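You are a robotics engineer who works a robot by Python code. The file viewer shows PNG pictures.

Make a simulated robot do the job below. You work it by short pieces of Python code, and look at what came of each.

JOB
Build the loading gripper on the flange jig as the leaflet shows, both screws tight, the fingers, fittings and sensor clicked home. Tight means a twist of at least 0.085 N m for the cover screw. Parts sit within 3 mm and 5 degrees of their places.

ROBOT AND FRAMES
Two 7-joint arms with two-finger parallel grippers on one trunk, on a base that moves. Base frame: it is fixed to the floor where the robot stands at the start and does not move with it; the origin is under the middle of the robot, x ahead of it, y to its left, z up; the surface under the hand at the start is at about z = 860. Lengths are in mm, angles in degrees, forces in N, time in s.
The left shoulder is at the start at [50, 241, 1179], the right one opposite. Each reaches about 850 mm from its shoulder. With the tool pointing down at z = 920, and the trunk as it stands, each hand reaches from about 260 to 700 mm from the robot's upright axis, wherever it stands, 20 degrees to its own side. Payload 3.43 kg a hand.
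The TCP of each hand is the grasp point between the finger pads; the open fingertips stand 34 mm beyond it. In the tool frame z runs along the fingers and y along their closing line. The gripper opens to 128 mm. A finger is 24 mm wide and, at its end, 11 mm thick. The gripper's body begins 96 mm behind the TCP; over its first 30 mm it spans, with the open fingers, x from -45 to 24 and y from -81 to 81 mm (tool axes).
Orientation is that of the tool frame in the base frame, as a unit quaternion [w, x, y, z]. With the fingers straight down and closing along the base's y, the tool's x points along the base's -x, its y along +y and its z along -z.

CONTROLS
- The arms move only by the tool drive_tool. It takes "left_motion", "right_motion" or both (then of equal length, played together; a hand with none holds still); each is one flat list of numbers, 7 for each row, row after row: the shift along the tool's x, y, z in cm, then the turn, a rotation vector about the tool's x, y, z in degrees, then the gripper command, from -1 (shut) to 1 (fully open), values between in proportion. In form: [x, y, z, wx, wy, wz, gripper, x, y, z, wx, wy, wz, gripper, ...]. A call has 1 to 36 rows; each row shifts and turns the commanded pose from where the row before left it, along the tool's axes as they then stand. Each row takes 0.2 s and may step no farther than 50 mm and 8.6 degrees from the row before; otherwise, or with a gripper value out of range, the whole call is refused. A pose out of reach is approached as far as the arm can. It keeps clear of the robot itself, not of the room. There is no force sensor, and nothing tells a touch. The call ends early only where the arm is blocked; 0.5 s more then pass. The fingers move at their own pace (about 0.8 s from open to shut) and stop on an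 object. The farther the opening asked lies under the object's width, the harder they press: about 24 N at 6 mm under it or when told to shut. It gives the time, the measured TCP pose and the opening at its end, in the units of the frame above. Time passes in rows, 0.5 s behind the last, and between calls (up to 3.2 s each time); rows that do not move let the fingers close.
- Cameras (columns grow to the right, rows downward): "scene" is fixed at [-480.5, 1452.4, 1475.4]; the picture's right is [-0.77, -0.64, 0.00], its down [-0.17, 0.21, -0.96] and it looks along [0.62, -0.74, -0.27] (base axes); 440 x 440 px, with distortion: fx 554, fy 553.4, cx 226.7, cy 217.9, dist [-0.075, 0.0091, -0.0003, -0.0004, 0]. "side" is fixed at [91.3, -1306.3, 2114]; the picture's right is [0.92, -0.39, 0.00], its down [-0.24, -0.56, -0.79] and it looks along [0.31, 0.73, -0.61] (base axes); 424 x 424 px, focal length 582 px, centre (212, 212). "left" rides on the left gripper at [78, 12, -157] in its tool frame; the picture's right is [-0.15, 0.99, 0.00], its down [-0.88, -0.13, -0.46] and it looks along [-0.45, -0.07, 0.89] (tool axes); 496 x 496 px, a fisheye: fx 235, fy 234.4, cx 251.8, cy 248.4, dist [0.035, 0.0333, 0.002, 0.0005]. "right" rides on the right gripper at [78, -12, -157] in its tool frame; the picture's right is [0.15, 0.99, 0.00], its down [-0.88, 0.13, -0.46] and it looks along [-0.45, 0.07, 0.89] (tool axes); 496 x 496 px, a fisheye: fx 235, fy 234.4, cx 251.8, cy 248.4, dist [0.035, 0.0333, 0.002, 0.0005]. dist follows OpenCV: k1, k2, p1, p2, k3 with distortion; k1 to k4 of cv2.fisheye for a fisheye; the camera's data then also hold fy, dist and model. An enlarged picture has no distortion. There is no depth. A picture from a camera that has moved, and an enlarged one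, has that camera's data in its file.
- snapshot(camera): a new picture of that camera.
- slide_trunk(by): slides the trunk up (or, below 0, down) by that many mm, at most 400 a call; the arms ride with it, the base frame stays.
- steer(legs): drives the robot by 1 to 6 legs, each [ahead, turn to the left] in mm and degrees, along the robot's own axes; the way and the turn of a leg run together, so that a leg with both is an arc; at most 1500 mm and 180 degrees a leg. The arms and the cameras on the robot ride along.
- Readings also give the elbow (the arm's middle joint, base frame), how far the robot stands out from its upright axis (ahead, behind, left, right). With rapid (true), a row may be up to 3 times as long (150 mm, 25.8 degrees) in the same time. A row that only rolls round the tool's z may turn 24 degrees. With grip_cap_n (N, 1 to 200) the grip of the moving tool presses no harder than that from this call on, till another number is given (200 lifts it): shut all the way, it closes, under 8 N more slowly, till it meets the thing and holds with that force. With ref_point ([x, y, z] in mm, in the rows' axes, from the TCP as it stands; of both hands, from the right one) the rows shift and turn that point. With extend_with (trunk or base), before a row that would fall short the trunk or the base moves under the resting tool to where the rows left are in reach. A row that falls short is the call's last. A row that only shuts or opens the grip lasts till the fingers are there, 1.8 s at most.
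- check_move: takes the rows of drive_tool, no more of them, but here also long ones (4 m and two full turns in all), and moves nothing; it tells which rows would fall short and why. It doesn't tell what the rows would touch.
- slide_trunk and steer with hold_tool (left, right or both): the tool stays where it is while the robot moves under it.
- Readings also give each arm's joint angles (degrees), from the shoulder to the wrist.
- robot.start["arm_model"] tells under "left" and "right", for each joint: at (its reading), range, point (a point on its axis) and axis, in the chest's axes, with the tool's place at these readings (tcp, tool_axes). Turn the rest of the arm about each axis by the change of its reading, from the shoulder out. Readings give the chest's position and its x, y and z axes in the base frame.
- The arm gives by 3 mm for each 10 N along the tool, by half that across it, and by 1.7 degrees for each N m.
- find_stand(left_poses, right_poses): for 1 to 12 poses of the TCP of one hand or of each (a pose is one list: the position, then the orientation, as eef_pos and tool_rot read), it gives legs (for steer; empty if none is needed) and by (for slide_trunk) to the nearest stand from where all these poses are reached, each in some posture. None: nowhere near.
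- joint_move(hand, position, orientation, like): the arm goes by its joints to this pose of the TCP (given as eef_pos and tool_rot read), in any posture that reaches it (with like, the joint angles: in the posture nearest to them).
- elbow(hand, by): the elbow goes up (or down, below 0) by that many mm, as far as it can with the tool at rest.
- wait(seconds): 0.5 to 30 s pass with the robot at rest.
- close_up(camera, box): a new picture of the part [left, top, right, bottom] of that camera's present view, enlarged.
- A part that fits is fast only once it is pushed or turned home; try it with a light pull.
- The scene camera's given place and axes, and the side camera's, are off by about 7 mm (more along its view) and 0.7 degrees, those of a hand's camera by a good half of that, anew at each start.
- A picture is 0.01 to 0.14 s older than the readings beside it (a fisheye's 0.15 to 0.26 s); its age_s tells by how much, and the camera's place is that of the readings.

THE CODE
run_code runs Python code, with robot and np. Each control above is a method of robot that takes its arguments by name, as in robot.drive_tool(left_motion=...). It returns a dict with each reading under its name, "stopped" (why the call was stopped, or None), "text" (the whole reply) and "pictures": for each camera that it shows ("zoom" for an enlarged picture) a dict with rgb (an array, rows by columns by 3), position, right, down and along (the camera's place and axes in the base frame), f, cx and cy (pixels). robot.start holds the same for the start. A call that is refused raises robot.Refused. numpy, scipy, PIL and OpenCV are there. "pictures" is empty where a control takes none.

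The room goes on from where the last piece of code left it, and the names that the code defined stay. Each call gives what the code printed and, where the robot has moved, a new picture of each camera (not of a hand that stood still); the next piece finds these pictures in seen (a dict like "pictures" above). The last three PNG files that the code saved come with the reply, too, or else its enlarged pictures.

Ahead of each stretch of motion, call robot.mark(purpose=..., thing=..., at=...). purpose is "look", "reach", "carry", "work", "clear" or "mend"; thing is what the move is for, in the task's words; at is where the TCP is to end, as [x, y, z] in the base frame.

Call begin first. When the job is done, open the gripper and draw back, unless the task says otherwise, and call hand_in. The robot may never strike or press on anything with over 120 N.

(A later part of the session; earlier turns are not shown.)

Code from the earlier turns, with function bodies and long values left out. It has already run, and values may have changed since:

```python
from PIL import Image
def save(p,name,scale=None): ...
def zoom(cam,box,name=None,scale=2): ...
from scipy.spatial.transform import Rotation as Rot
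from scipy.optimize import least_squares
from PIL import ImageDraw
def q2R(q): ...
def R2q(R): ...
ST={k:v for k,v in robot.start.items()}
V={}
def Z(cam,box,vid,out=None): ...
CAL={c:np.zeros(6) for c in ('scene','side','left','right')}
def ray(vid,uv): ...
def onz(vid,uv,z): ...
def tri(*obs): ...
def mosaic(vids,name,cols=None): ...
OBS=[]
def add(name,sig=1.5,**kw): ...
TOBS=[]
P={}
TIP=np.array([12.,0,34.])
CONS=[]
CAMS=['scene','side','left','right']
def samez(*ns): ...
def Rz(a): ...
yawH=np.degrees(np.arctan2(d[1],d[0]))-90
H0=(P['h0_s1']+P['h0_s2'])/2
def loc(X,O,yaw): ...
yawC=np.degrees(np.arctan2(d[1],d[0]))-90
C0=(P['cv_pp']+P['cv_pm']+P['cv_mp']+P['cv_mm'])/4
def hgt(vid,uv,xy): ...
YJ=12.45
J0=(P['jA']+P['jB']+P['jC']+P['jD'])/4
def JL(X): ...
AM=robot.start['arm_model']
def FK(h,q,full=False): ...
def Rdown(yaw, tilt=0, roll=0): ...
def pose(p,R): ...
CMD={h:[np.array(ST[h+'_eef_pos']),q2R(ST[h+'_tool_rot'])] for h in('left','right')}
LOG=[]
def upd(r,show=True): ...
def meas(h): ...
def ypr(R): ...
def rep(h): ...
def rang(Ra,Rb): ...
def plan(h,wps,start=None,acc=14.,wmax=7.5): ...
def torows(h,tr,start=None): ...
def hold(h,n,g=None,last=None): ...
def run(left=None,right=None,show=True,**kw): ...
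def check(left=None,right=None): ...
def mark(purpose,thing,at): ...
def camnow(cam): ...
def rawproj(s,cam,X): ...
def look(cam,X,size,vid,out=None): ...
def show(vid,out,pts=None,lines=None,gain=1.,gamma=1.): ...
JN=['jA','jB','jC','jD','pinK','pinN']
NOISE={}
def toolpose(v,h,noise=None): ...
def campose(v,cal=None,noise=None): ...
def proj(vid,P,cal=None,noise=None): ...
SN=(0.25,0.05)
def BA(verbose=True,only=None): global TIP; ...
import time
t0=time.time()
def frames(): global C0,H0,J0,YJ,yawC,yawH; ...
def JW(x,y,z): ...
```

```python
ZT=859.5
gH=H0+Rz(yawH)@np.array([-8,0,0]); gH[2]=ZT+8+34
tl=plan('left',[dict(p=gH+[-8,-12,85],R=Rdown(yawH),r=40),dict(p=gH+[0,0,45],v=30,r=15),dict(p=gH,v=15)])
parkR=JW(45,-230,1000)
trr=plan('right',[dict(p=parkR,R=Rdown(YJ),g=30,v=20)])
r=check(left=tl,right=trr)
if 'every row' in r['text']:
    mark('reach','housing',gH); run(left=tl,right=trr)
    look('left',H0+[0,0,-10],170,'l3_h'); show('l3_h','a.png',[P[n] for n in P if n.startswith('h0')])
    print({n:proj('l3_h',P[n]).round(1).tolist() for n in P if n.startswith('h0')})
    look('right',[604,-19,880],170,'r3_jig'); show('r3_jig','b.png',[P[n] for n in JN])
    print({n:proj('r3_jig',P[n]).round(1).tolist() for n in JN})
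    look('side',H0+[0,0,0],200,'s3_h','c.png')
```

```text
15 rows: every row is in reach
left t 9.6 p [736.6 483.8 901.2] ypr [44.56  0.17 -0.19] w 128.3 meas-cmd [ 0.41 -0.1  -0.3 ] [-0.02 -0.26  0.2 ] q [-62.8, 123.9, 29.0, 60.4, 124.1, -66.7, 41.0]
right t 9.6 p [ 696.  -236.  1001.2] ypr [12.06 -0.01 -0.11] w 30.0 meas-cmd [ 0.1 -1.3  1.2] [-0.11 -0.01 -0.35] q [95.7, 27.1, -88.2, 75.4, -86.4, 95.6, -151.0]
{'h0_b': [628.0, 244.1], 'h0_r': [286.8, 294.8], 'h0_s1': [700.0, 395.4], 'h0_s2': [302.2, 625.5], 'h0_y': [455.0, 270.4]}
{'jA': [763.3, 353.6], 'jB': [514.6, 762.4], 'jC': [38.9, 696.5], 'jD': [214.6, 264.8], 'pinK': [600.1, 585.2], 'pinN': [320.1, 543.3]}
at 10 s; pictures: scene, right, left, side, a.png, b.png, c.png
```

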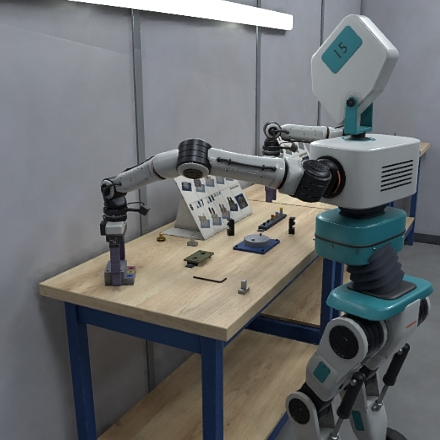

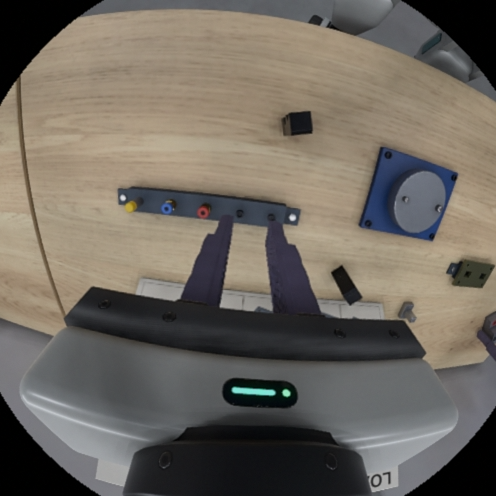

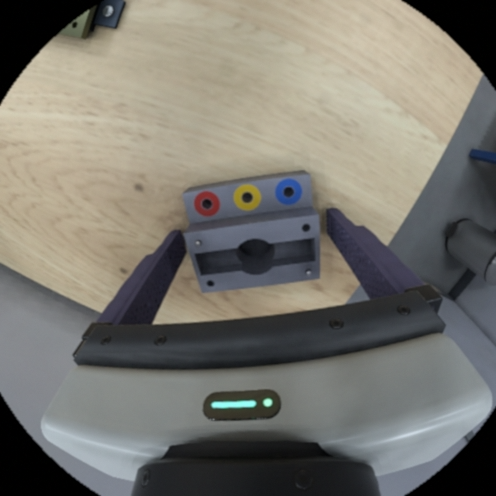

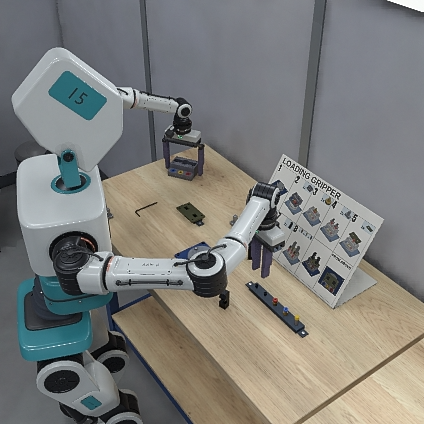

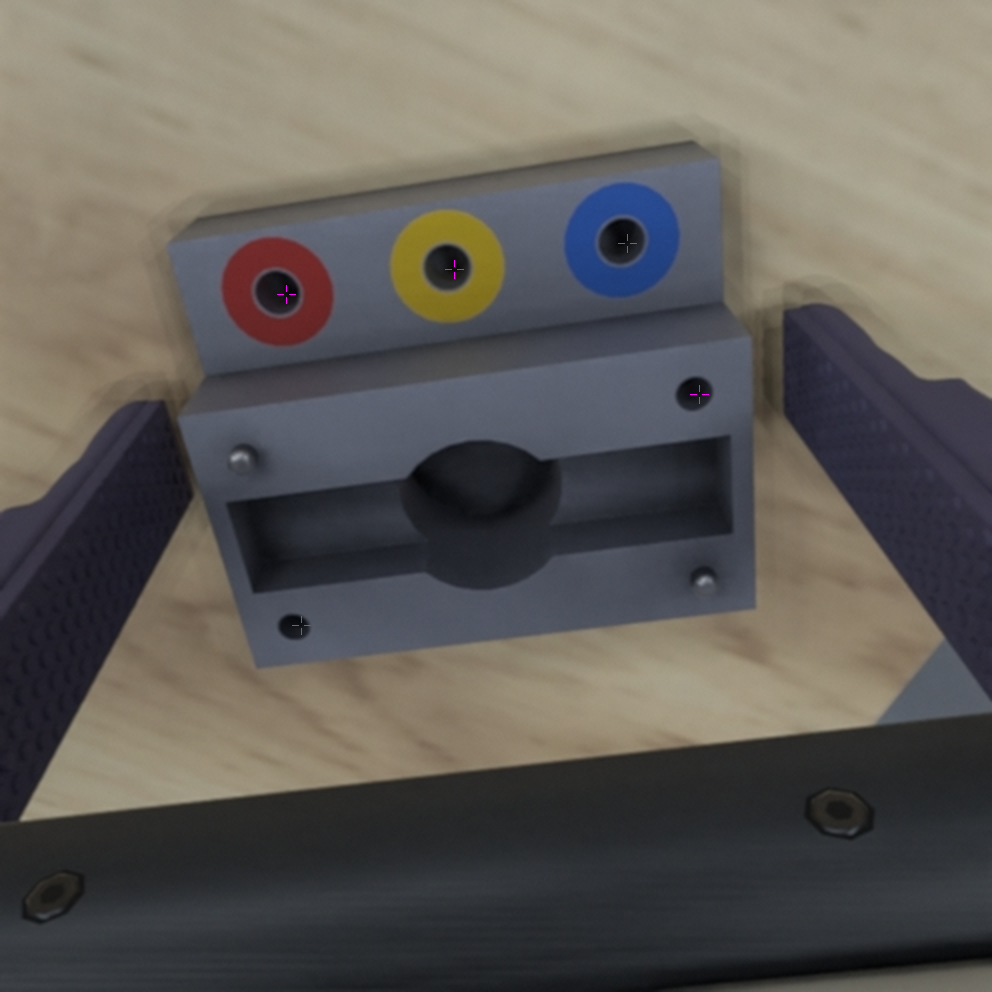

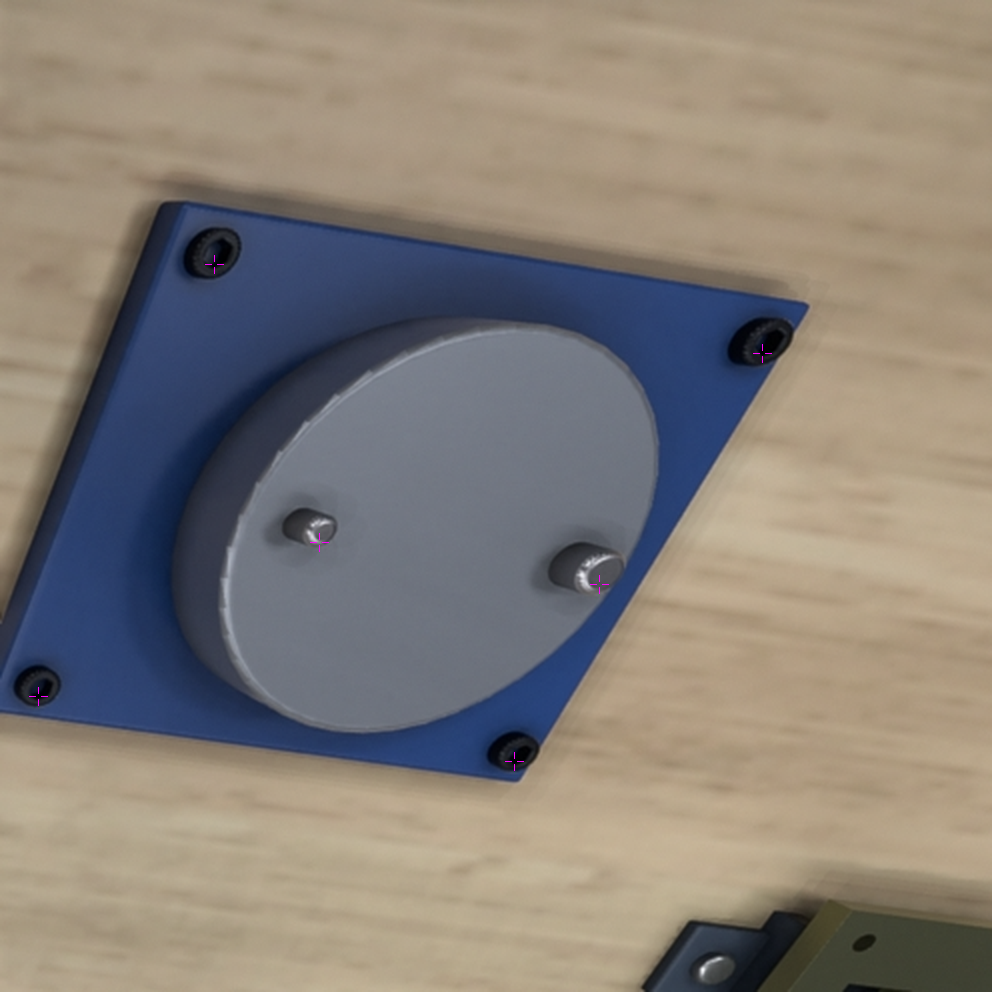

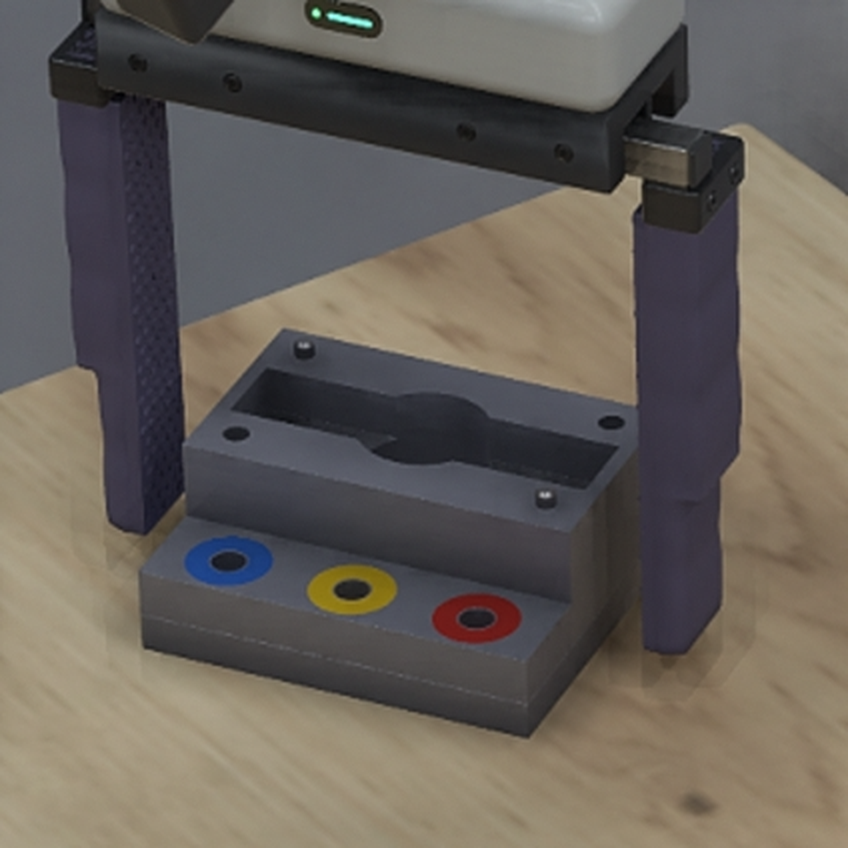

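```python
add('h0_b',l3_h=(622.5,240.5),s3_h=(228,561));add('h0_y',l3_h=(447.5,267),s3_h=(351,589.5));add('h0_r',l3_h=(278,292.5),s3_h=(476.5,618.5));add('h0_s1',l3_h=(695,393.5),s3_h=(236,433));add('h0_s2',l3_h=(295,626.5),s3_h=(611,422))
add('jA',2,r3_jig=(769,340));add('jB',2,r3_jig=(519,750));add('jC',2,r3_jig=(41,686));add('jD',2,r3_jig=(217,252));add('pinK',r3_jig=(604,572));add('pinN',r3_jig=(324,530))
for h,vid,sx,sy,uv in [('left','l3_h',1,-1,(165,400)),('left','l3_h',-1,-1,(193,498)),('left','l3_h',1,1,(784,311)),('left','l3_h',-1,1,(785,414)),('left','s3_h',1,1,(145,533))]: TOBS.append((h,sx,sy,vid,np.array(uv,float),2.0))
SN=(0.4,0.1)
BA(only=JN); frames()
p,R=toolpose(V['l3_h'],'left'); print('housing in tool',(H0-p)@R, ypr(R))
for k,uv in dict(a=(179,413),b=(751,336),c=(755,608),d=(257,667),s1=(228,502),s2=(731,435),s3=(733,532),s4=(254,593),b1=(480,440),b2=(484,590)).items(): print(k,loc(onz('l3_h',uv,H0[2]),H0,yawH))
print('bore floor',[loc(onz('l2_h',(490,560),H0[2]-z),H0,yawH) for z in (28,30,32,34)])
```

```text
cost 36.05169518093264 TIP [11.56  0.95 34.  ]
scene [-8.19 -0.52 -2.58 -0.08  0.44  0.19] [2.21 2.11 2.01 0.07 0.07 0.07]
side [-2.05 -1.44  6.8   0.01  0.12  0.26] [2.47 2.51 2.3  0.07 0.07 0.06]
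left [-0.17 -1.8   0.96  0.05 -0.44  0.19] [0.41 0.49 0.83 0.1  0.09 0.07]
right [ 1.4  -0.86 -2.86  0.21  0.08  0.3 ] [0.53 0.64 0.98 0.14 0.11 0.08]
('left', 0.0) [ 0.   -0.04 -0.21  0.01 -0.03  0.03]
('left', 6.1) [-0.45 -0.48  0.39 -0.08  0.06 -0.06]
('left', 9.6) [ 0.01  0.08 -0.22  0.02  0.01 -0.02]
('right', 0.0) [-0.26 -0.01 -0.12 -0.02  0.13  0.04]
('right', 6.1) [ 0.03  0.15  0.04  0.01 -0.03  0.03]
('right', 9.6) [ 0.8   0.17  0.15  0.06 -0.08 -0.18]
jA [540.87  31.15 872.27] [0.52 0.43 0.93]
jB [636.52  52.03 872.27] [0.53 0.43 0.93]
jC [663.2  -70.97 872.27] [0.59 0.45 0.94]
jD [567.76 -91.91 872.26] [0.55 0.41 0.93]
pinK [595.52  11.41 896.83] [0.5  0.41 0.94]
pinN [609.02 -51.27 896.85] [0.52 0.41 0.95]
  res tip c_ltip [-3.96 -0.23]
  res tip l3_h [ 4.56 -1.32]
J [602.09 -19.93   0.  ] 12.308397812414611 H [742.19 488.67 901.16] 44.307533948266936 C [657.94 217.23 877.03] 12.252715010293372 pins [  0.26  32.02 896.83] [  0.09 -32.1  896.85]
housing in tool [-7.34 -0.49 -0.16] [44.54  0.17 -0.17]
a [-28.61 -49.69   0.  ]
b [-28.    49.89   0.  ]
c [27.96 49.72  0.  ]
d [ 27.87 -50.     0.  ]
s1 [-10.   -45.82   0.  ]
s2 [-10.03  46.08   0.  ]
s3 [10.07 45.93  0.  ]
s4 [ 10.29 -46.11   0.  ]
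b1 [-15.62   1.95   0.  ]
b2 [16.11 -1.88  0.  ]
bore floor [array([ 14.98,   2.33, -28.  ]), array([ 16.48,   2.48, -30.  ]), array([ 17.98,   2.64, -32.  ]), array([ 19.47,   2.8 , -34.  ])]
at 10 s; pictures: none, as the robot has not moved
```

```python
mark('reach','housing',CMD['left'][0]); run(left=hold('left',1,g=0))
p0=CMD['left'][0]; tgt=JW(-7.5,0,945.5)
tl=plan('left',[dict(p=p0+[0,0,12],v=10,r=5),dict(p=p0+[-10,-25,75],v=30,r=40),dict(p=tgt+[0,0,35],R=Rdown(YJ),v=36,r=25),dict(p=tgt,v=12)],acc=10)
r=check(left=tl)
if 'every row' in r['text'] and ST['left_grip_width']>90:
    mark('carry','housing',tgt); run(left=tl)
    look('left',JW(-15,0,925),210,'l4','a.png'); look('right',JW(-5,0,905),170,'r4','b.png'); look('scene',JW(-5,0,905),170,'c4','c.png')
```

```text
left t 10.7 p [736.8 483.9 901.2] ypr [44.56  0.17 -0.19] w 100.1 meas-cmd [ 0.61  0.   -0.3 ] [-0.02 -0.26  0.2 ] q [-62.8, 123.9, 29.0, 60.4, 124.0, -66.7, 41.0]
23 rows: left hand would fall short: row 17, 18, 19, 20, 21, 23 (row 17: joint 1, 2 at its end (1 is at the shoulder); short by 27.0 mm and 2.0 degrees; another posture of the arm reaches the last pose; with extend_with the robot looks for a place from which the rows are in reach)
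at 11 s; pictures: scene, left, side
```

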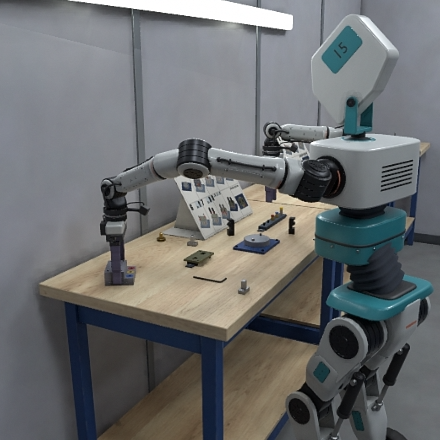

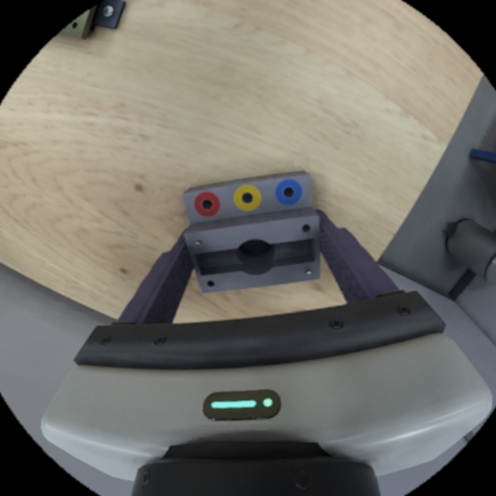

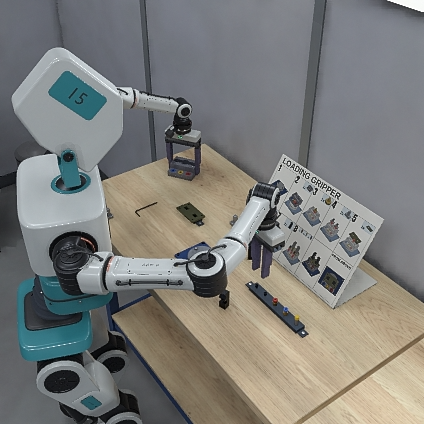

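```python
def chest():
    return np.array(ST['chest position']), Rz(ST['robot x, y, heading'][2])
def FKw(h,q,ch=None):
    c,Rc=ch or chest(); p,R,pts,ax=FK(h,q,True); return c+Rc@p,Rc@R,c+pts@Rc.T
def IK(h,p,R,q0,ch=None,w=0.02):
    lo,hi=np.array(AM[h]['range']).T; q0=np.clip(np.array(q0,float),lo+.1,hi-.1)
    def f(q):
        pp,RR,_=FKw(h,q,ch); return np.r_[pp-p,np.degrees(Rot.from_matrix(RR@R.T).as_rotvec())*3,w*(q-q0)]
    s=least_squares(f,q0,bounds=(lo,hi)); return s.x,np.linalg.norm(s.fun[:6])
qc=np.array(ST['left_joint angles']); print(FKw('left',qc)[0],meas('left')[0])
for pa in ([700,470,990],[640,470,990],[590,470,990]):
    qa,e=IK('left',np.array(pa,float),Rdown(35),qc); print('A',pa,qa,e)
    for like in ([100,15,-80,95,80,-100,-100],[85,10,-60,95,70,-90,-100]):
        qb,e=IK('left',JW(-8,20,1010),Rdown(YJ),like); print(' B',qb,e)
        for t in np.linspace(0,1,9)[1:-1]:
            p,R,pts=FKw('left',qa+(qb-qa)*t); print('    ',round(t,2),p,'tilt',round(np.degrees(np.arccos(-R[2,2])),1),ypr(R))
```

```text
[735.62 482.68 902.37] [736.8 483.9 901.2]
A [700, 470, 990] [-41.76 117.88  25.43  73.72 115.7  -78.01  39.28] 0.008199207313837362
 B [ 146.8    -1.21 -147.    103.71  -22.01   49.17 -116.35] 0.022948477826455968
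     0.12 [693.71 585.65 960.93] tilt 17.8 [21.33 17.79  1.07]
     0.25 [731.03 578.07 899.42] tilt 32.2 [-5.7  30.89  9.73]
     0.38 [827.27 438.33 888.29] tilt 50.3 [-52.44  39.4   34.29]
     0.5 [893.25 201.36 980.1 ] tilt 72.8 [-109.27   24.5    71.05]
     0.62 [ 823.42  -47.52 1109.21] tilt 89.4 [-147.3   -18.21   89.38]
     0.75 [ 647.47 -196.61 1137.78] tilt 81.9 [158.12 -68.3   67.62]
     0.88 [ 539.26 -174.23 1045.7 ] tilt 47.6 [ 37.9  -43.55 -21.38]
 B [ 146.8    -1.21 -147.    103.71  -22.01   49.17 -116.35] 0.02051630937777218
     0.12 [693.71 585.65 960.93] tilt 17.8 [21.33 17.79  1.07]
     0.25 [731.03 578.08 899.42] tilt 32.2 [-5.7  30.89  9.73]
     0.38 [827.27 438.33 888.29] tilt 50.3 [-52.44  39.4   34.29]
     0.5 [893.25 201.36 980.1 ] tilt 72.8 [-109.27   24.5    71.05]
     0.62 [ 823.43  -47.52 1109.21] tilt 89.4 [-147.3   -18.21   89.38]
     0.75 [ 647.47 -196.61 1137.78] tilt 81.9 [158.12 -68.3   67.62]
     0.88 [ 539.26 -174.23 1045.69] tilt 47.6 [ 37.9  -43.55 -21.38]
A [640, 470, 990] [-34.34  99.53  35.17  89.65  97.86 -90.51  47.62] 0.01955820064570205
 B [ 146.8    -1.21 -147.    103.71  -22.01   49.17 -116.35] 0.022948477826455968
     0.12 [684.95 508.95 940.82] tilt 18.2 [18.98 17.64 -4.45]
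     0.25 [766.54 451.61 911.28] tilt 36.8 [-9.9  36.61  3.58]
     0.38 [857.23 295.63 955.12] tilt 58.6 [-65.34  47.38  39.74]
     0.5 [ 873.25   77.37 1073.46] tilt 81.5 [-122.27   23.94   80.66]
     0.62 [ 759.57 -128.24 1176.41] tilt 94.2 [-153.49  -23.43   94.55]
     0.75 [ 587.79 -232.55 1157.24] tilt 81.6 [145.71 -72.45  60.95]
     0.88 [ 515.84 -183.12 1042.21] tilt 45.9 [ 34.07 -41.24 -22.15]
 B [ 146.8    -1.21 -147.    103.71  -22.01   49.17 -116.35] 0.02051630937777218
     0.12 [684.95 508.95 940.82] tilt 18.2 [18.98 17.64 -4.45]
     0.25 [766.54 451.61 911.28] tilt 36.8 [-9.9  36.61  3.58]
     0.38 [857.23 295.63 955.12] tilt 58.6 [-65.34  47.38  39.74]
     0.5 [ 873.26   77.37 1073.46] tilt 81.5 [-122.27   23.94   80.66]
     0.62 [ 759.57 -128.24 1176.41] tilt 94.2 [-153.49  -23.43   94.55]
     0.75 [ 587.79 -232.55 1157.24] tilt 81.6 [145.71 -72.44  60.96]
     0.88 [ 515.84 -183.12 1042.2 ] tilt 45.9 [ 34.07 -41.24 -22.15]
A [590, 470, 990] [ -5.05 128.23 -22.4  100.72 127.8  -60.83  36.87] 0.025525916584788
 B [ 146.8    -1.21 -147.    103.71  -22.01   49.17 -116.35] 0.022948477826455968
     0.12 [628.94 502.74 936.5 ] tilt 17.6 [14.46 16.63 -6.  ]
     0.25 [706.12 443.07 898.5 ] tilt 35.6 [-17.05  35.6    1.68]
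     0.38 [791.67 299.59 924.34] tilt 55.7 [-72.54  45.41  36.62]
     0.5 [ 817.07  108.26 1013.3 ] tilt 75.0 [-127.68   22.63   73.77]
     0.62 [ 740.32  -69.02 1098.52] tilt 84.7 [-161.45  -21.38   84.28]
     0.75 [ 609.73 -163.26 1101.54] tilt 73.8 [138.41 -63.39  51.47]
     0.88 [ 540.64 -134.68 1031.16] tilt 42.8 [ 42.95 -40.41 -15.35]
 B [ 146.8    -1.21 -147.    103.71  -22.01   49.17 -116.35] 0.02051630937777218
     0.12 [628.94 502.74 936.5 ] tilt 17.6 [14.46 16.63 -6.  ]
     0.25 [706.12 443.07 898.5 ] tilt 35.6 [-17.05  35.6    1.68]
     0.38 [791.67 299.59 924.34] tilt 55.7 [-72.54  45.41  36.62]
     0.5 [ 817.07  108.27 1013.29] tilt 75.0 [-127.68   22.63   73.77]
     0.62 [ 740.32  -69.02 1098.52] tilt 84.7 [-161.45  -21.38   84.28]
     0.75 [ 609.74 -163.26 1101.54] tilt 73.8 [138.41 -63.39  51.47]
     0.88 [ 540.65 -134.68 1031.16] tilt 42.8 [ 42.95 -40.41 -15.35]
at 11 s; pictures: none, as the robot has not moved
```

```python
rng=np.random.default_rng(0)
def sols(h,p,R,n=60,ch=None):
    lo,hi=np.array(AM[h]['range']).T; out=[]
    for i in range(n):
        q,e=IK(h,np.array(p,float),R,rng.uniform(lo,hi),ch,w=0.003)
        if e<0.3: out.append(q)
    return sorted(out,key=lambda q:(np.sign(q[5]),q[0]))
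for q in sols('left',JW(-8,0,950),Rdown(YJ),50): print(q.round(0),FKw('left',q)[2][3].round(0))
print()
for q in sols('left',[640,470,990],Rdown(35),30): print(q.round(0),FKw('left',q)[2][3].round(0))
```

```text
[  66.   15.  -61.  101.   70. -115.   96.] [ 543.  249. 1065.]
[  66.   15.  -61.  101.   70. -115.   96.] [ 543.  249. 1065.]
[  66.   15.  -61.  101.   70. -115.   96.] [ 543.  249. 1065.]
[  66.   15.  -61.  101.   70. -115.   96.] [ 543.  249. 1065.]
[  66.   15.  -61.  101.   70. -115.   96.] [ 543.  249. 1065.]
[  66.   15.  -61.  101.   70. -115.   96.] [ 543.  249. 1065.]
[  70.   17.  -65.  101.   74. -111.   97.] [ 548.  257. 1082.]
[ 84.  21. -82. 101.  86. -97.  99.] [ 560.  275. 1150.]
[ 91.  22. -90. 101.  91. -90. 100.] [ 561.  277. 1183.]
[ 99.  21. -99. 101.  97. -83.  99.] [ 558.  275. 1221.]
[ 99.  21. -99. 101.  97. -83.  99.] [ 558.  275. 1222.]
[ 109.   18. -111.  101.  106.  -73.   97.] [ 549.  264. 1269.]
[ 116.   15. -119.  101.  113.  -66.   94.] [ 538.  249. 1303.]
[ 127.    8. -132.  101.  127.  -54.   87.] [ 512.  215. 1352.]
[ 135.   -2. -144.  101.  145.  -45.   75.] [ 480.  171. 1386.]
[  66.   15.  -61.  101. -110.  115.  -84.] [ 543.  249. 1065.]
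[  71.   17.  -66.  101. -105.  110.  -83.] [ 550.  259. 1087.]
[ 84.  21. -82. 101. -94.  97. -81.] [ 560.  275. 1150.]
[ 88.  21. -86. 101. -92.  94. -80.] [ 560.  277. 1167.]
[ 107.   19. -108.  101.  -76.   75.  -82.] [ 551.  267. 1259.]
[ 109.   19. -111.  101.  -75.   73.  -83.] [ 549.  264. 1268.]
[ 110.   18. -112.  101.  -74.   72.  -83.] [ 548.  262. 1274.]

[-37.  99.  38.  90.  97. -91.  48.] [ 343.  517. 1217.]
[-25. 143. -23.  90. 155. -53.  20.] [ 400.  395. 1391.]
[-24. 104.  20.  90. 102. -86.  47.] [ 343.  512. 1243.]
[-20. 132. -14.  90. 137. -60.  32.] [ 374.  442. 1362.]
[-18. 111.   6.  90. 111. -78.  44.] [ 346.  500. 1281.]
[  34.   71.  -10.   90.   73. -115.   46.] [ 367.  502. 1105.]
[  34.   71.  -10.   90.   73. -115.   46.] [ 367.  502. 1105.]
[  75.    2.   64.   90.  -73. -115.  -41.] [ 556.  208. 1105.]
[  75.    2.   64.   90.  -73. -115.  -41.] [ 556.  208. 1105.]
[  75.    2.   64.   90.  -73. -115.  -41.] [ 556.  208. 1105.]
[105.  84. -98.  90.  92. -97.  48.] [ 346.  518. 1189.]
[ 142.   18.  140.   90. -164.  -52.   -9.] [ 460.  302. 1398.]
[ -19.  127.  -10.   90.  -50.   64. -144.] [ 365.  458. 1346.]
[  53.   81.  -39.   90.  -96.  104. -132.] [ 352.  516. 1154.]
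[ 80.  -1.  70.  90. 101. 110. 137.] [ 561.  197. 1128.]
[ 86.  -3.  78.  90.  94. 102. 136.] [ 563.  186. 1163.]
[  89.   84.  -81.   90.  -90.   99. -132.] [ 347.  518. 1181.]
[ 92.  -4.  84.  90.  88.  96. 136.] [ 563.  181. 1192.]
[  97.   84.  -89.   90.  -89.   98. -132.] [ 346.  518. 1185.]
[103.  -4.  96.  90.  77.  85. 138.] [ 555.  182. 1247.]
[ 128.   83. -124.   90.  -86.   94. -132.] [ 344.  518. 1203.]
[ 131.   83. -128.   90.  -85.   94. -132.] [ 344.  518. 1205.]
[142.  18. 141.  90.  14.  51. 172.] [ 457.  306. 1399.]
at 11 s; pictures: none, as the robot has not moved
```

```python
for pa in ([700,470,1000],[660,470,1000],[620,440,1000]):
    qa,e=IK('left',np.array(pa,float),Rdown(38),qc); print('A',pa,qa,e)
    for pb_,like in ((JW(-8,0,1000),[95,21,-95,101,95,-87,100]),(JW(-20,250,1000),[92,55,-90,105,92,-90,70])):
        qb,e=IK('left',pb_,Rdown(YJ),like); print(' B',pb_,qb,e)
        for t in np.linspace(0,1,7)[1:-1]:
            p,R,pts=FKw('left',qa+(qb-qa)*t); print('    ',round(t,2),p,'tilt',round(np.degrees(np.arccos(-R[2,2])),1),ypr(R))
```

```text
A [700, 470, 1000] [-40.51 118.33  25.1   73.37 116.15 -79.15  42.05] 0.008524231096125963
 B [ 594.27  -21.63 1000.  ] [ 99.79  21.33 -91.   100.39  99.43 -90.89  98.86] 0.001069606112517002
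     0.17 [631.64 514.83 962.56] tilt 9.3 [55.87 -7.25 -5.8 ]
     0.33 [612.5  447.06 895.75] tilt 23.4 [ 61.32 -21.01 -10.54]
     0.5 [633.73 302.35 872.07] tilt 35.1 [ 53.21 -32.2  -14.86]
     0.67 [643.65 142.72 908.36] tilt 37.1 [ 36.55 -33.08 -17.76]
     0.83 [619.25  25.29 962.92] tilt 25.0 [ 21.77 -21.52 -13.01]
 B [ 529.25  220.06 1000.  ] [ 98.17  71.62 -85.78 132.94 100.1  -96.97  81.84] 0.0054898699380193546
     0.17 [ 638.02  492.57 1003.29] tilt 2.6 [45.53 -2.42 -0.85]
     0.33 [594.53 464.87 980.77] tilt 8.5 [47.87 -7.81 -3.36]
     0.5 [574.06 398.75 961.29] tilt 14.2 [ 43.66 -12.73  -6.35]
     0.67 [563.2  318.91 961.55] tilt 16.0 [ 34.19 -13.68  -8.37]
     0.83 [548.39 252.73 978.27] tilt 11.4 [22.8  -9.12 -6.91]
A [660, 470, 1000] [-30.48 108.54  24.19  84.39 106.66 -84.24  47.62] 0.017676247761606114
 B [ 594.27  -21.63 1000.  ] [ 99.79  21.33 -91.   100.39  99.43 -90.89  98.86] 0.001069606112517002
     0.17 [619.15 472.8  949.41] tilt 11.3 [51.53 -8.79 -7.16]
     0.33 [619.57 388.71 898.65] tilt 24.6 [ 53.48 -21.04 -13.07]
     0.5 [639.23 252.69 892.43] tilt 34.0 [ 44.63 -29.44 -17.88]
     0.67 [640.07 114.13 929.1 ] tilt 34.2 [ 30.7  -28.85 -19.22]
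     0.83 [614.32  15.68 972.54] tilt 22.5 [ 19.26 -18.52 -13.  ]
 B [ 529.25  220.06 1000.  ] [ 98.17  71.62 -85.78 132.94 100.1  -96.97  81.84] 0.0054898699380193546
     0.17 [618.69 464.44 991.11] tilt 3.5 [42.32 -2.89 -1.91]
     0.33 [592.6  424.88 973.79] tilt 8.5 [42.27 -7.07 -4.73]
     0.5 [578.6  362.84 964.46] tilt 12.5 [ 37.55 -10.14  -7.42]
     0.67 [566.57 296.45 969.32] tilt 13.3 [ 29.54 -10.17  -8.57]
     0.83 [549.59 244.37 983.64] tilt 9.2 [20.48 -6.54 -6.44]
A [620, 440, 1000] [-10.47 121.66  -6.95  98.25 120.18 -69.35  49.13] 0.02508873797124546
 B [ 594.27  -21.63 1000.  ] [ 99.79  21.33 -91.   100.39  99.43 -90.89  98.86] 0.001069606112517002
     0.17 [595.11 430.01 952.77] tilt 13.3 [49.68 -9.85 -8.99]
     0.33 [600.85 350.38 910.31] tilt 26.2 [ 50.26 -21.79 -15.  ]
     0.5 [617.7  232.26 904.28] tilt 34.2 [ 41.77 -29.24 -18.65]
     0.67 [620.46 113.8  931.53] tilt 33.3 [ 29.59 -28.25 -18.32]
     0.83 [605.84  24.94 968.25] tilt 21.5 [ 19.43 -18.17 -11.69]
 B [ 529.25  220.06 1000.  ] [ 98.17  71.62 -85.78 132.94 100.1  -96.97  81.84] 0.0054898699380193546
     0.17 [577.04 434.57 984.8 ] tilt 6.2 [43.29 -5.11 -3.46]
     0.33 [552.46 395.81 965.62] tilt 12.7 [ 42.98 -10.72  -6.81]
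     0.5 [541.78 339.53 956.77] tilt 17.0 [ 37.67 -14.2   -9.37]
     0.67 [536.44 283.01 962.15] tilt 16.9 [ 29.33 -13.69  -9.96]
     0.83 [531.8  240.43 977.95] tilt 11.2 [20.37 -8.74 -7.09]
at 11 s; pictures: none, as the robot has not moved
```

```python
p0=CMD['left'][0]; A=np.array([660,468,1015.]); B=np.array([545,255,1015.])
tl=plan('left',[dict(p=p0+[0,0,12],v=10,r=5),dict(p=p0+[-5,-2,70],v=30,r=40),dict(p=A,R=Rdown(38),v=36)],acc=10)
r=check(left=tl)
if 'every row' in r['text']:
    mark('carry','housing',tgt); run(left=tl)
    qa=np.array(ST['left_joint angles']); qb,e=IK('left',B,Rdown(22),[85,70,-75,128,90,-97,78]); print(qb,e)
    for t in np.linspace(0,1,7)[1:-1]:
        p,R,pts=FKw('left',qa+(qb-qa)*t); print('    ',round(t,2),p,'tilt',round(np.degrees(np.arccos(-R[2,2])),1))
```

```text
8 rows: every row is in reach
left t 13.4 p [ 661.1  468.1 1015.8] ypr [38.07  0.22 -0.07] w 0.0 meas-cmd [1.1 0.1 0.8] [ 0.07 -0.22  0.07] q [-26.3, 111.0, 20.0, 84.5, 109.4, -84.1, 47.4]
[  88.28   75.62  -72.27  128.55   99.84 -102.78   83.46] 0.001642729689486335
     0.17 [ 618.21  466.83 1009.88] tilt 2.9
     0.33 [590.17 438.55 995.12] tilt 7.1
     0.5 [574.89 390.65 984.8 ] tilt 10.5
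     0.67 [565.75 335.73 985.76] tilt 11.1
     0.83 [556.39 287.   997.31] tilt 7.8
at 13 s; pictures: scene, left, side
```

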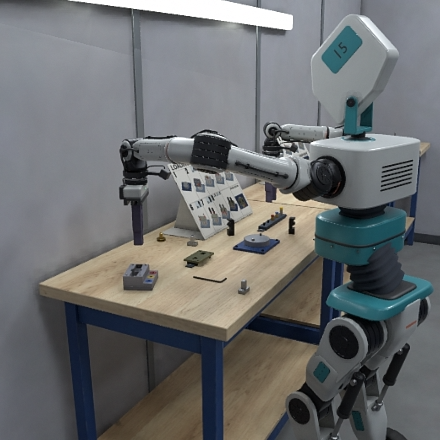

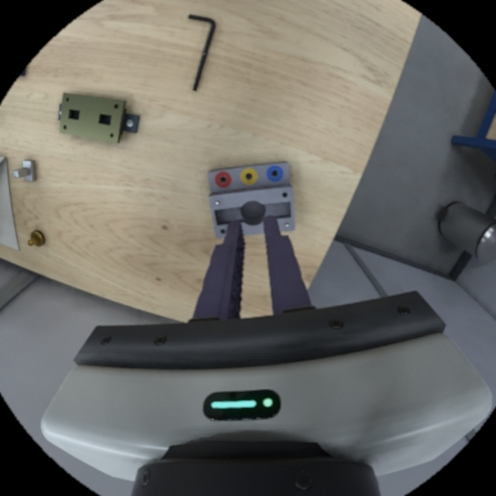

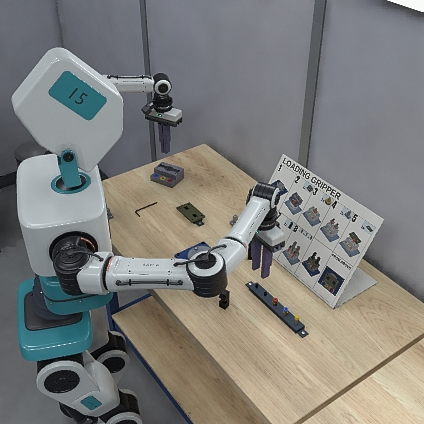

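```python
look('left',[665,475,880],200,'l5','a.png'); look('side',[665,475,890],220,'s5','b.png'); look('scene',[665,475,890],220,'c5','c.png')
print(LOG[-1]['text']); print(LOG[-2]['text'])
```

```text
time_s: 13.4
left_eef_pos: [661.1, 468.1, 1015.8]
left_tool_rot: [0.002, -0.326, 0.945, 0.0]
left_grip_width: 0.0
left_joint angles: [-26.3, 111.0, 20.0, 84.5, 109.4, -84.1, 47.4]
left_elbow: [361.8, 496.5, 1270.2]
right_eef_pos: [696.0, -236.1, 1000.9]
right_tool_rot: [0.0, -0.105, 0.994, -0.001]
right_grip_width: 30.0
right_joint angles: [95.7, 27.1, -88.2, 75.4, -86.4, 95.6, -151.0]
right_elbow: [458.9, -416.2, 1205.9]
left joints allow a turn about the tool's z of: [220.0, -150.0]
trunk travel left (down, up): [-350.0, 51.0]
robot x, y, heading: [174.2, -10.8, -7.5]
stands out: [594.0, 280.0, 600.0, 428.0]
chest position: [173.8, -11.2, 1178.1]
chest axes: [[0.9916, -0.1293, 0.0], [0.1293, 0.9916, 0.0001], [-0.0001, 0.0, 1.0]]
time_s: 10.7
left_eef_pos: [736.8, 483.9, 901.2]
left_tool_rot: [0.002, -0.379, 0.925, -0.001]
left_grip_width: 100.1
left_joint angles: [-62.8, 123.9, 29.0, 60.4, 124.0, -66.7, 41.0]
left_elbow: [453.3, 447.0, 1247.6]
right_eef_pos: [696.0, -236.0, 1001.0]
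right_tool_rot: [0.0, -0.105, 0.994, -0.001]
right_grip_width: 30.0
right_joint angles: [95.7, 27.1, -88.2, 75.4, -86.4, 95.6, -151.0]
right_elbow: [458.9, -416.2, 1205.9]
left joints allow a turn about the tool's z of: [210.0, -140.0]
trunk travel left (down, up): [-350.0, 51.0]
robot x, y, heading: [174.2, -10.8, -7.5]
stands out: [594.0, 280.0, 622.0, 428.0]
chest position: [173.8, -11.2, 1178.1]
chest axes: [[0.9916, -0.1293, 0.0], [0.1293, 0.9916, 0.0], [0.0, 0.0, 1.0]]
at 13 s; pictures: a.png, b.png, c.png
```

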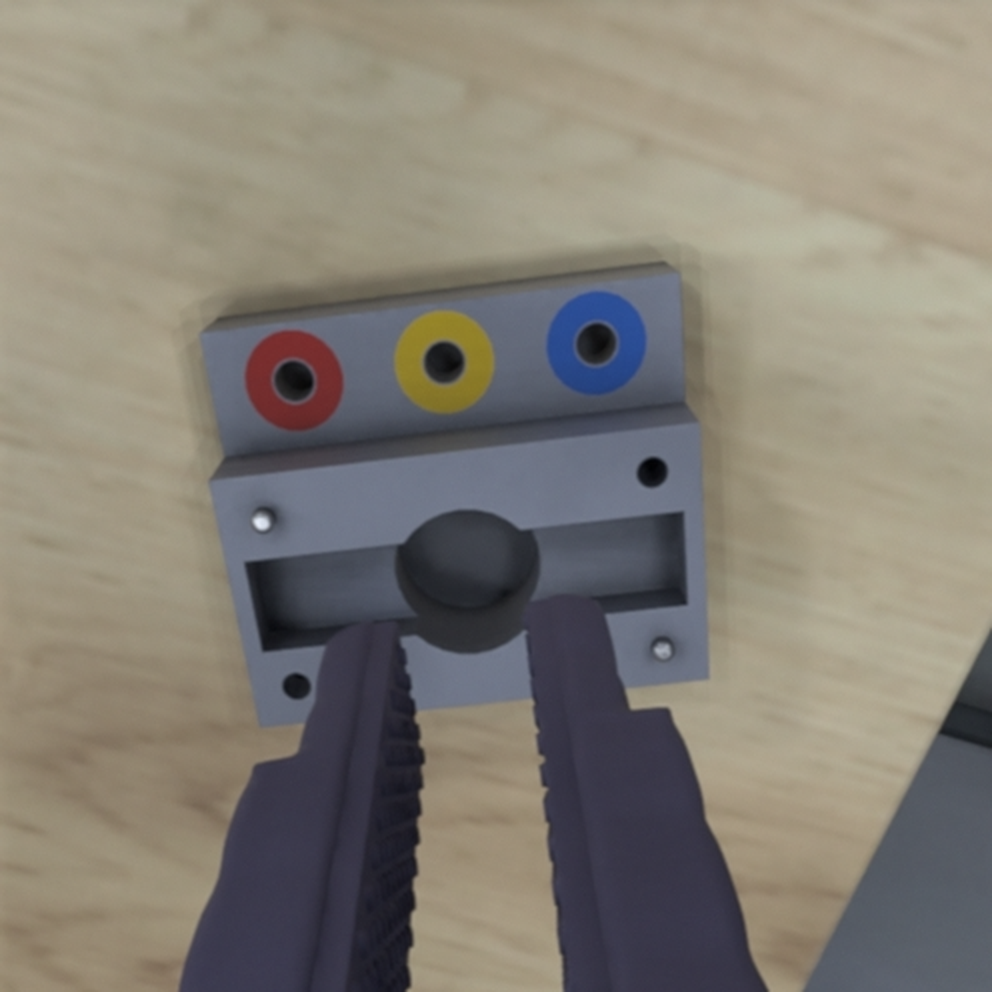

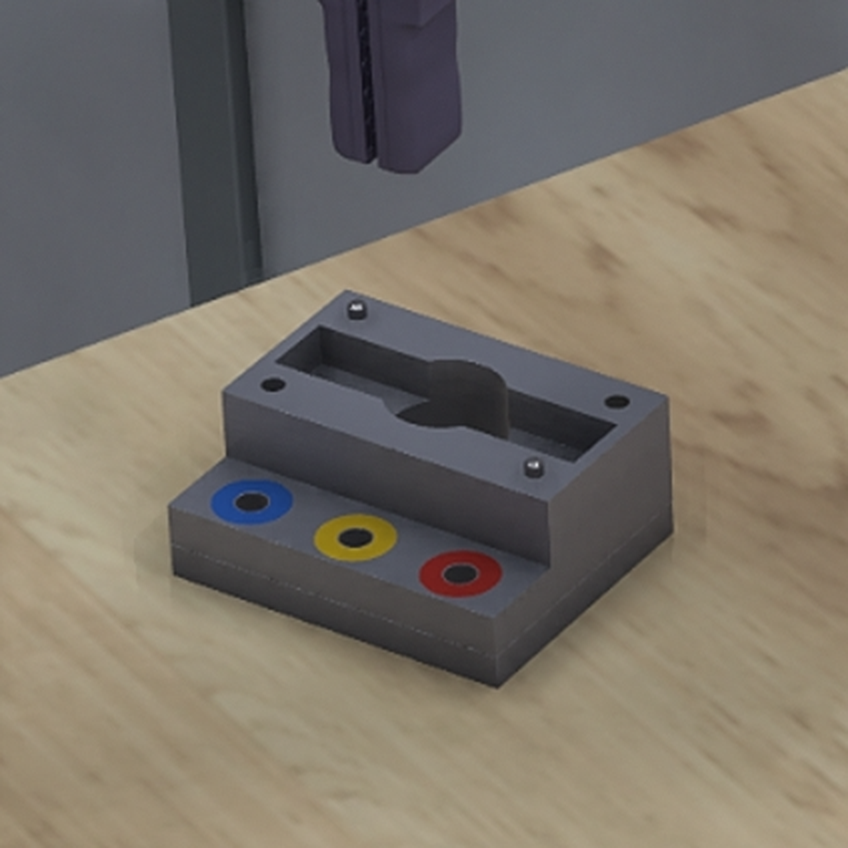

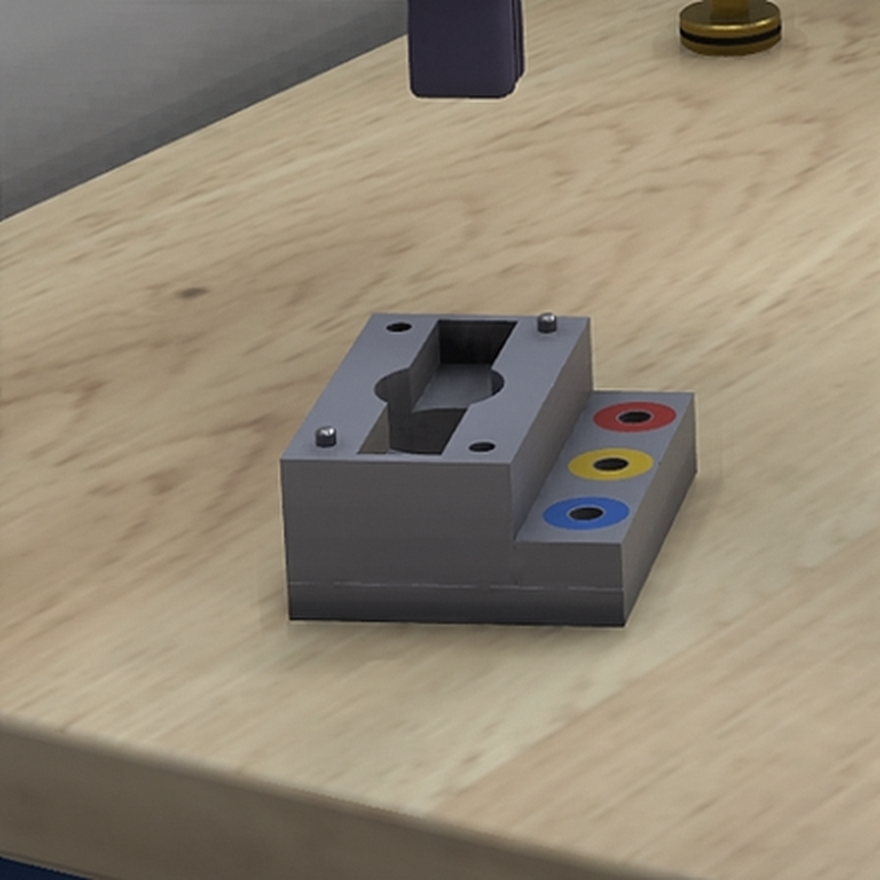

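```python
HM=dict(b=(-42,32,-20),y=(-42,0,-20),r=(-42,-32,-20),s1=(-19,40,0),s2=(19,-40,0),tFL=(-28,50,0),tFR=(-28,-50,0),tBL=(28,50,0),tBR=(28,-50,0),sFL=(-54,50,-20),sFR=(-54,-50,-20),bFL=(-54,50,-42),bFR=(-54,-50,-42),bBL=(28,50,-42),bBR=(28,-50,-42),
        uFL=(-10,46,0),uFR=(-10,-46,0),uBL=(10,46,0),uBR=(10,-46,0))
def fit(model,obs,X0,yaw0,static=None,tilt=3.,zprior=None,sig=1.5,sn=(0.5,0.12),R0=None,quiet=False,keep=True,yawsd=None):
    """obs: {vid:{name:uv}}, static: {vid:{Pname:uv}}. Returns object origin, rotation."""
    static=static or {}; vids=set(obs)|set(static)
    keys=sorted({(V[v]['cam'],V[v]['t']) for v in vids if V[v]['cam'] in('left','right')}); R0=Rz(yaw0) if R0 is None else R0
    def res(x,det=False):
        R=Rot.from_rotvec(np.radians(x[3:6])).as_matrix()@R0; nz={k:x[6+6*i:12+6*i] for i,k in enumerate(keys)}; r=[];d=[]
        for v,o in obs.items():
            e=proj(v,[x[:3]+R@np.array(model[n],float) for n in o],None,nz)-np.array(list(o.values())); r.append(e.ravel()/sig); d+=[(v,n,ee.round(1).tolist()) for n,ee in zip(o,e)]
        for v,o in static.items():
            e=proj(v,[P[n] for n in o],None,nz)-np.array(list(o.values())); r.append(e.ravel()/sig); d+=[(v,n,ee.round(1).tolist()) for n,ee in zip(o,e)]
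        for k in keys: r+=[nz[k][:3]/sn[0],nz[k][3:]/sn[1]]
        r.append(x[3:5]/tilt); r.append([x[5]/(yawsd or 30)])
        if zprior: r.append([(x[2]-zprior[0])/zprior[1]])
        return d if det else np.concatenate(r)
    s=least_squares(res,np.r_[X0,np.zeros(3+6*len(keys))],loss='soft_l1',f_scale=2); x=s.x
    R=Rot.from_rotvec(np.radians(x[3:6])).as_matrix()@R0
    sd=np.sqrt(np.diag(np.linalg.inv(s.jac.T@s.jac)))
    for i,k in enumerate(keys):
        if keep: NOISE[k]=x[6+6*i:12+6*i]
    if not quiet:
        print('fit',x[:3],'jig frame',JL(x[:3]),'yaw,pitch,roll',Rot.from_matrix(R).as_euler('ZYX',degrees=True),'sd',sd[:6],'cost',round(s.cost,1))
        for i,k in enumerate(keys): print('  noise',k,x[6+6*i:12+6*i])
        print('  big res',[d for d in res(x,True) if max(map(abs,d[2]))>2.5])
    return x[:3],R
H1,RH=fit(HM,dict(l5=dict(b=(596.5,343.5),y=(444.5,362),r=(294.5,381),s1=(652.5,472),s2=(296.5,686)),s5=dict(b=(252,501.5),y=(355,537.5),r=(460,574),s1=(273,384),s2=(616,401)),c5=dict(b=(586,513),y=(611,464),r=(634,417),s1=(482,446.5),s2=(398,327))),[668,472,901],38)
yawH=Rot.from_matrix(RH).as_euler('ZYX',degrees=True)[0]
gH=H1+Rz(yawH)@np.array([-8,0,0]); gH[2]=ZT+3.5+34
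qa=np.array(ST['left_joint angles']); Bp=gH+[0,0,110]
qb,e=IK('left',Bp,Rdown(yawH),[80,78,-72,85,85,-100,48]); print(qb,e)
for t in np.linspace(0,1,7)[1:-1]:
    p,R,pts=FKw('left',qa+(qb-qa)*t); print('    ',round(t,2),p,'tilt',round(np.degrees(np.arccos(-R[2,2])),1))
```

```text
fit [670.52 472.38 901.04] jig frame [171.81 466.41 901.04] yaw,pitch,roll [36.19 -0.05  0.12] sd [0.16 0.19 0.21 0.34 0.26 0.17] cost 2.9
  noise ('left', 13.4) [-0.86 -0.26 -0.08 -0.03  0.09  0.  ]
  big res []
[  83.04   78.48  -69.67   83.46   87.01 -103.25   48.07] 0.0008299769553328111
     0.17 [ 630.08  514.15 1020.02] tilt 1.0
     0.33 [ 608.76  534.51 1007.09] tilt 2.2
     0.5 [603.58 531.82 988.93] tilt 4.4
     0.67 [614.74 513.6  977.75] tilt 5.6
     0.83 [637.27 489.18 982.32] tilt 4.4
at 13 s; pictures: none, as the robot has not moved
```

```python
mark('mend','housing',gH)
r=robot.joint_move(hand='left',position=[float(x) for x in Bp],orientation=[float(x) for x in R2q(Rdown(yawH))],like=[float(x) for x in qb]); upd(r)
CMD['left']=[Bp.copy(),Rdown(yawH)]; rep('left'); print(r['text'][:200])
if not r.get('stopped') and np.linalg.norm(meas('left')[0]-Bp)<5:
    tl=plan('left',[dict(p=gH+[0,0,52],v=10,r=0),dict(p=gH,v=16)])
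    tl=[(p,R,128.) for p,R,g in tl]
    r=check(left=tl)
    if 'every row' in r['text']:
        run(left=tl); look('left',H1+[0,0,-10],170,'l6','a.png'); look('scene',H1,170,'c6','b.png')
```

```text
left t 17.3 p [ 664.6  468.7 1006.6] ypr [36.47 -0.33  0.11] w 0.0 meas-cmd [ 0.54  1.04 -0.4 ] [-0.11  0.33  0.28] q [70.8, 77.4, -55.9, 83.5, 84.1, -104.9, 48.0]
time_s: 17.3
left_eef_pos: [664.6, 468.7, 1006.6]
left_tool_rot: [-0.003, -0.313, 0.95, 0.0]
left_grip_width: 0.0
left_joint angles: [70.8, 77.4, -55.9, 83.5, 84.1, -104.9, 48.0]
left_elbow: [372.7, 5
10 rows: every row is in reach
left t 19.7 p [662.5 468.2 897.2] ypr [36.25  0.14  0.07] w 127.6 meas-cmd [-1.56  0.54  0.2 ] [ 0.14 -0.07  0.06] q [55.5, 78.1, -57.3, 84.4, 83.2, -88.1, 48.2]
at 20 s; pictures: scene, left, side, a.png, b.png
```

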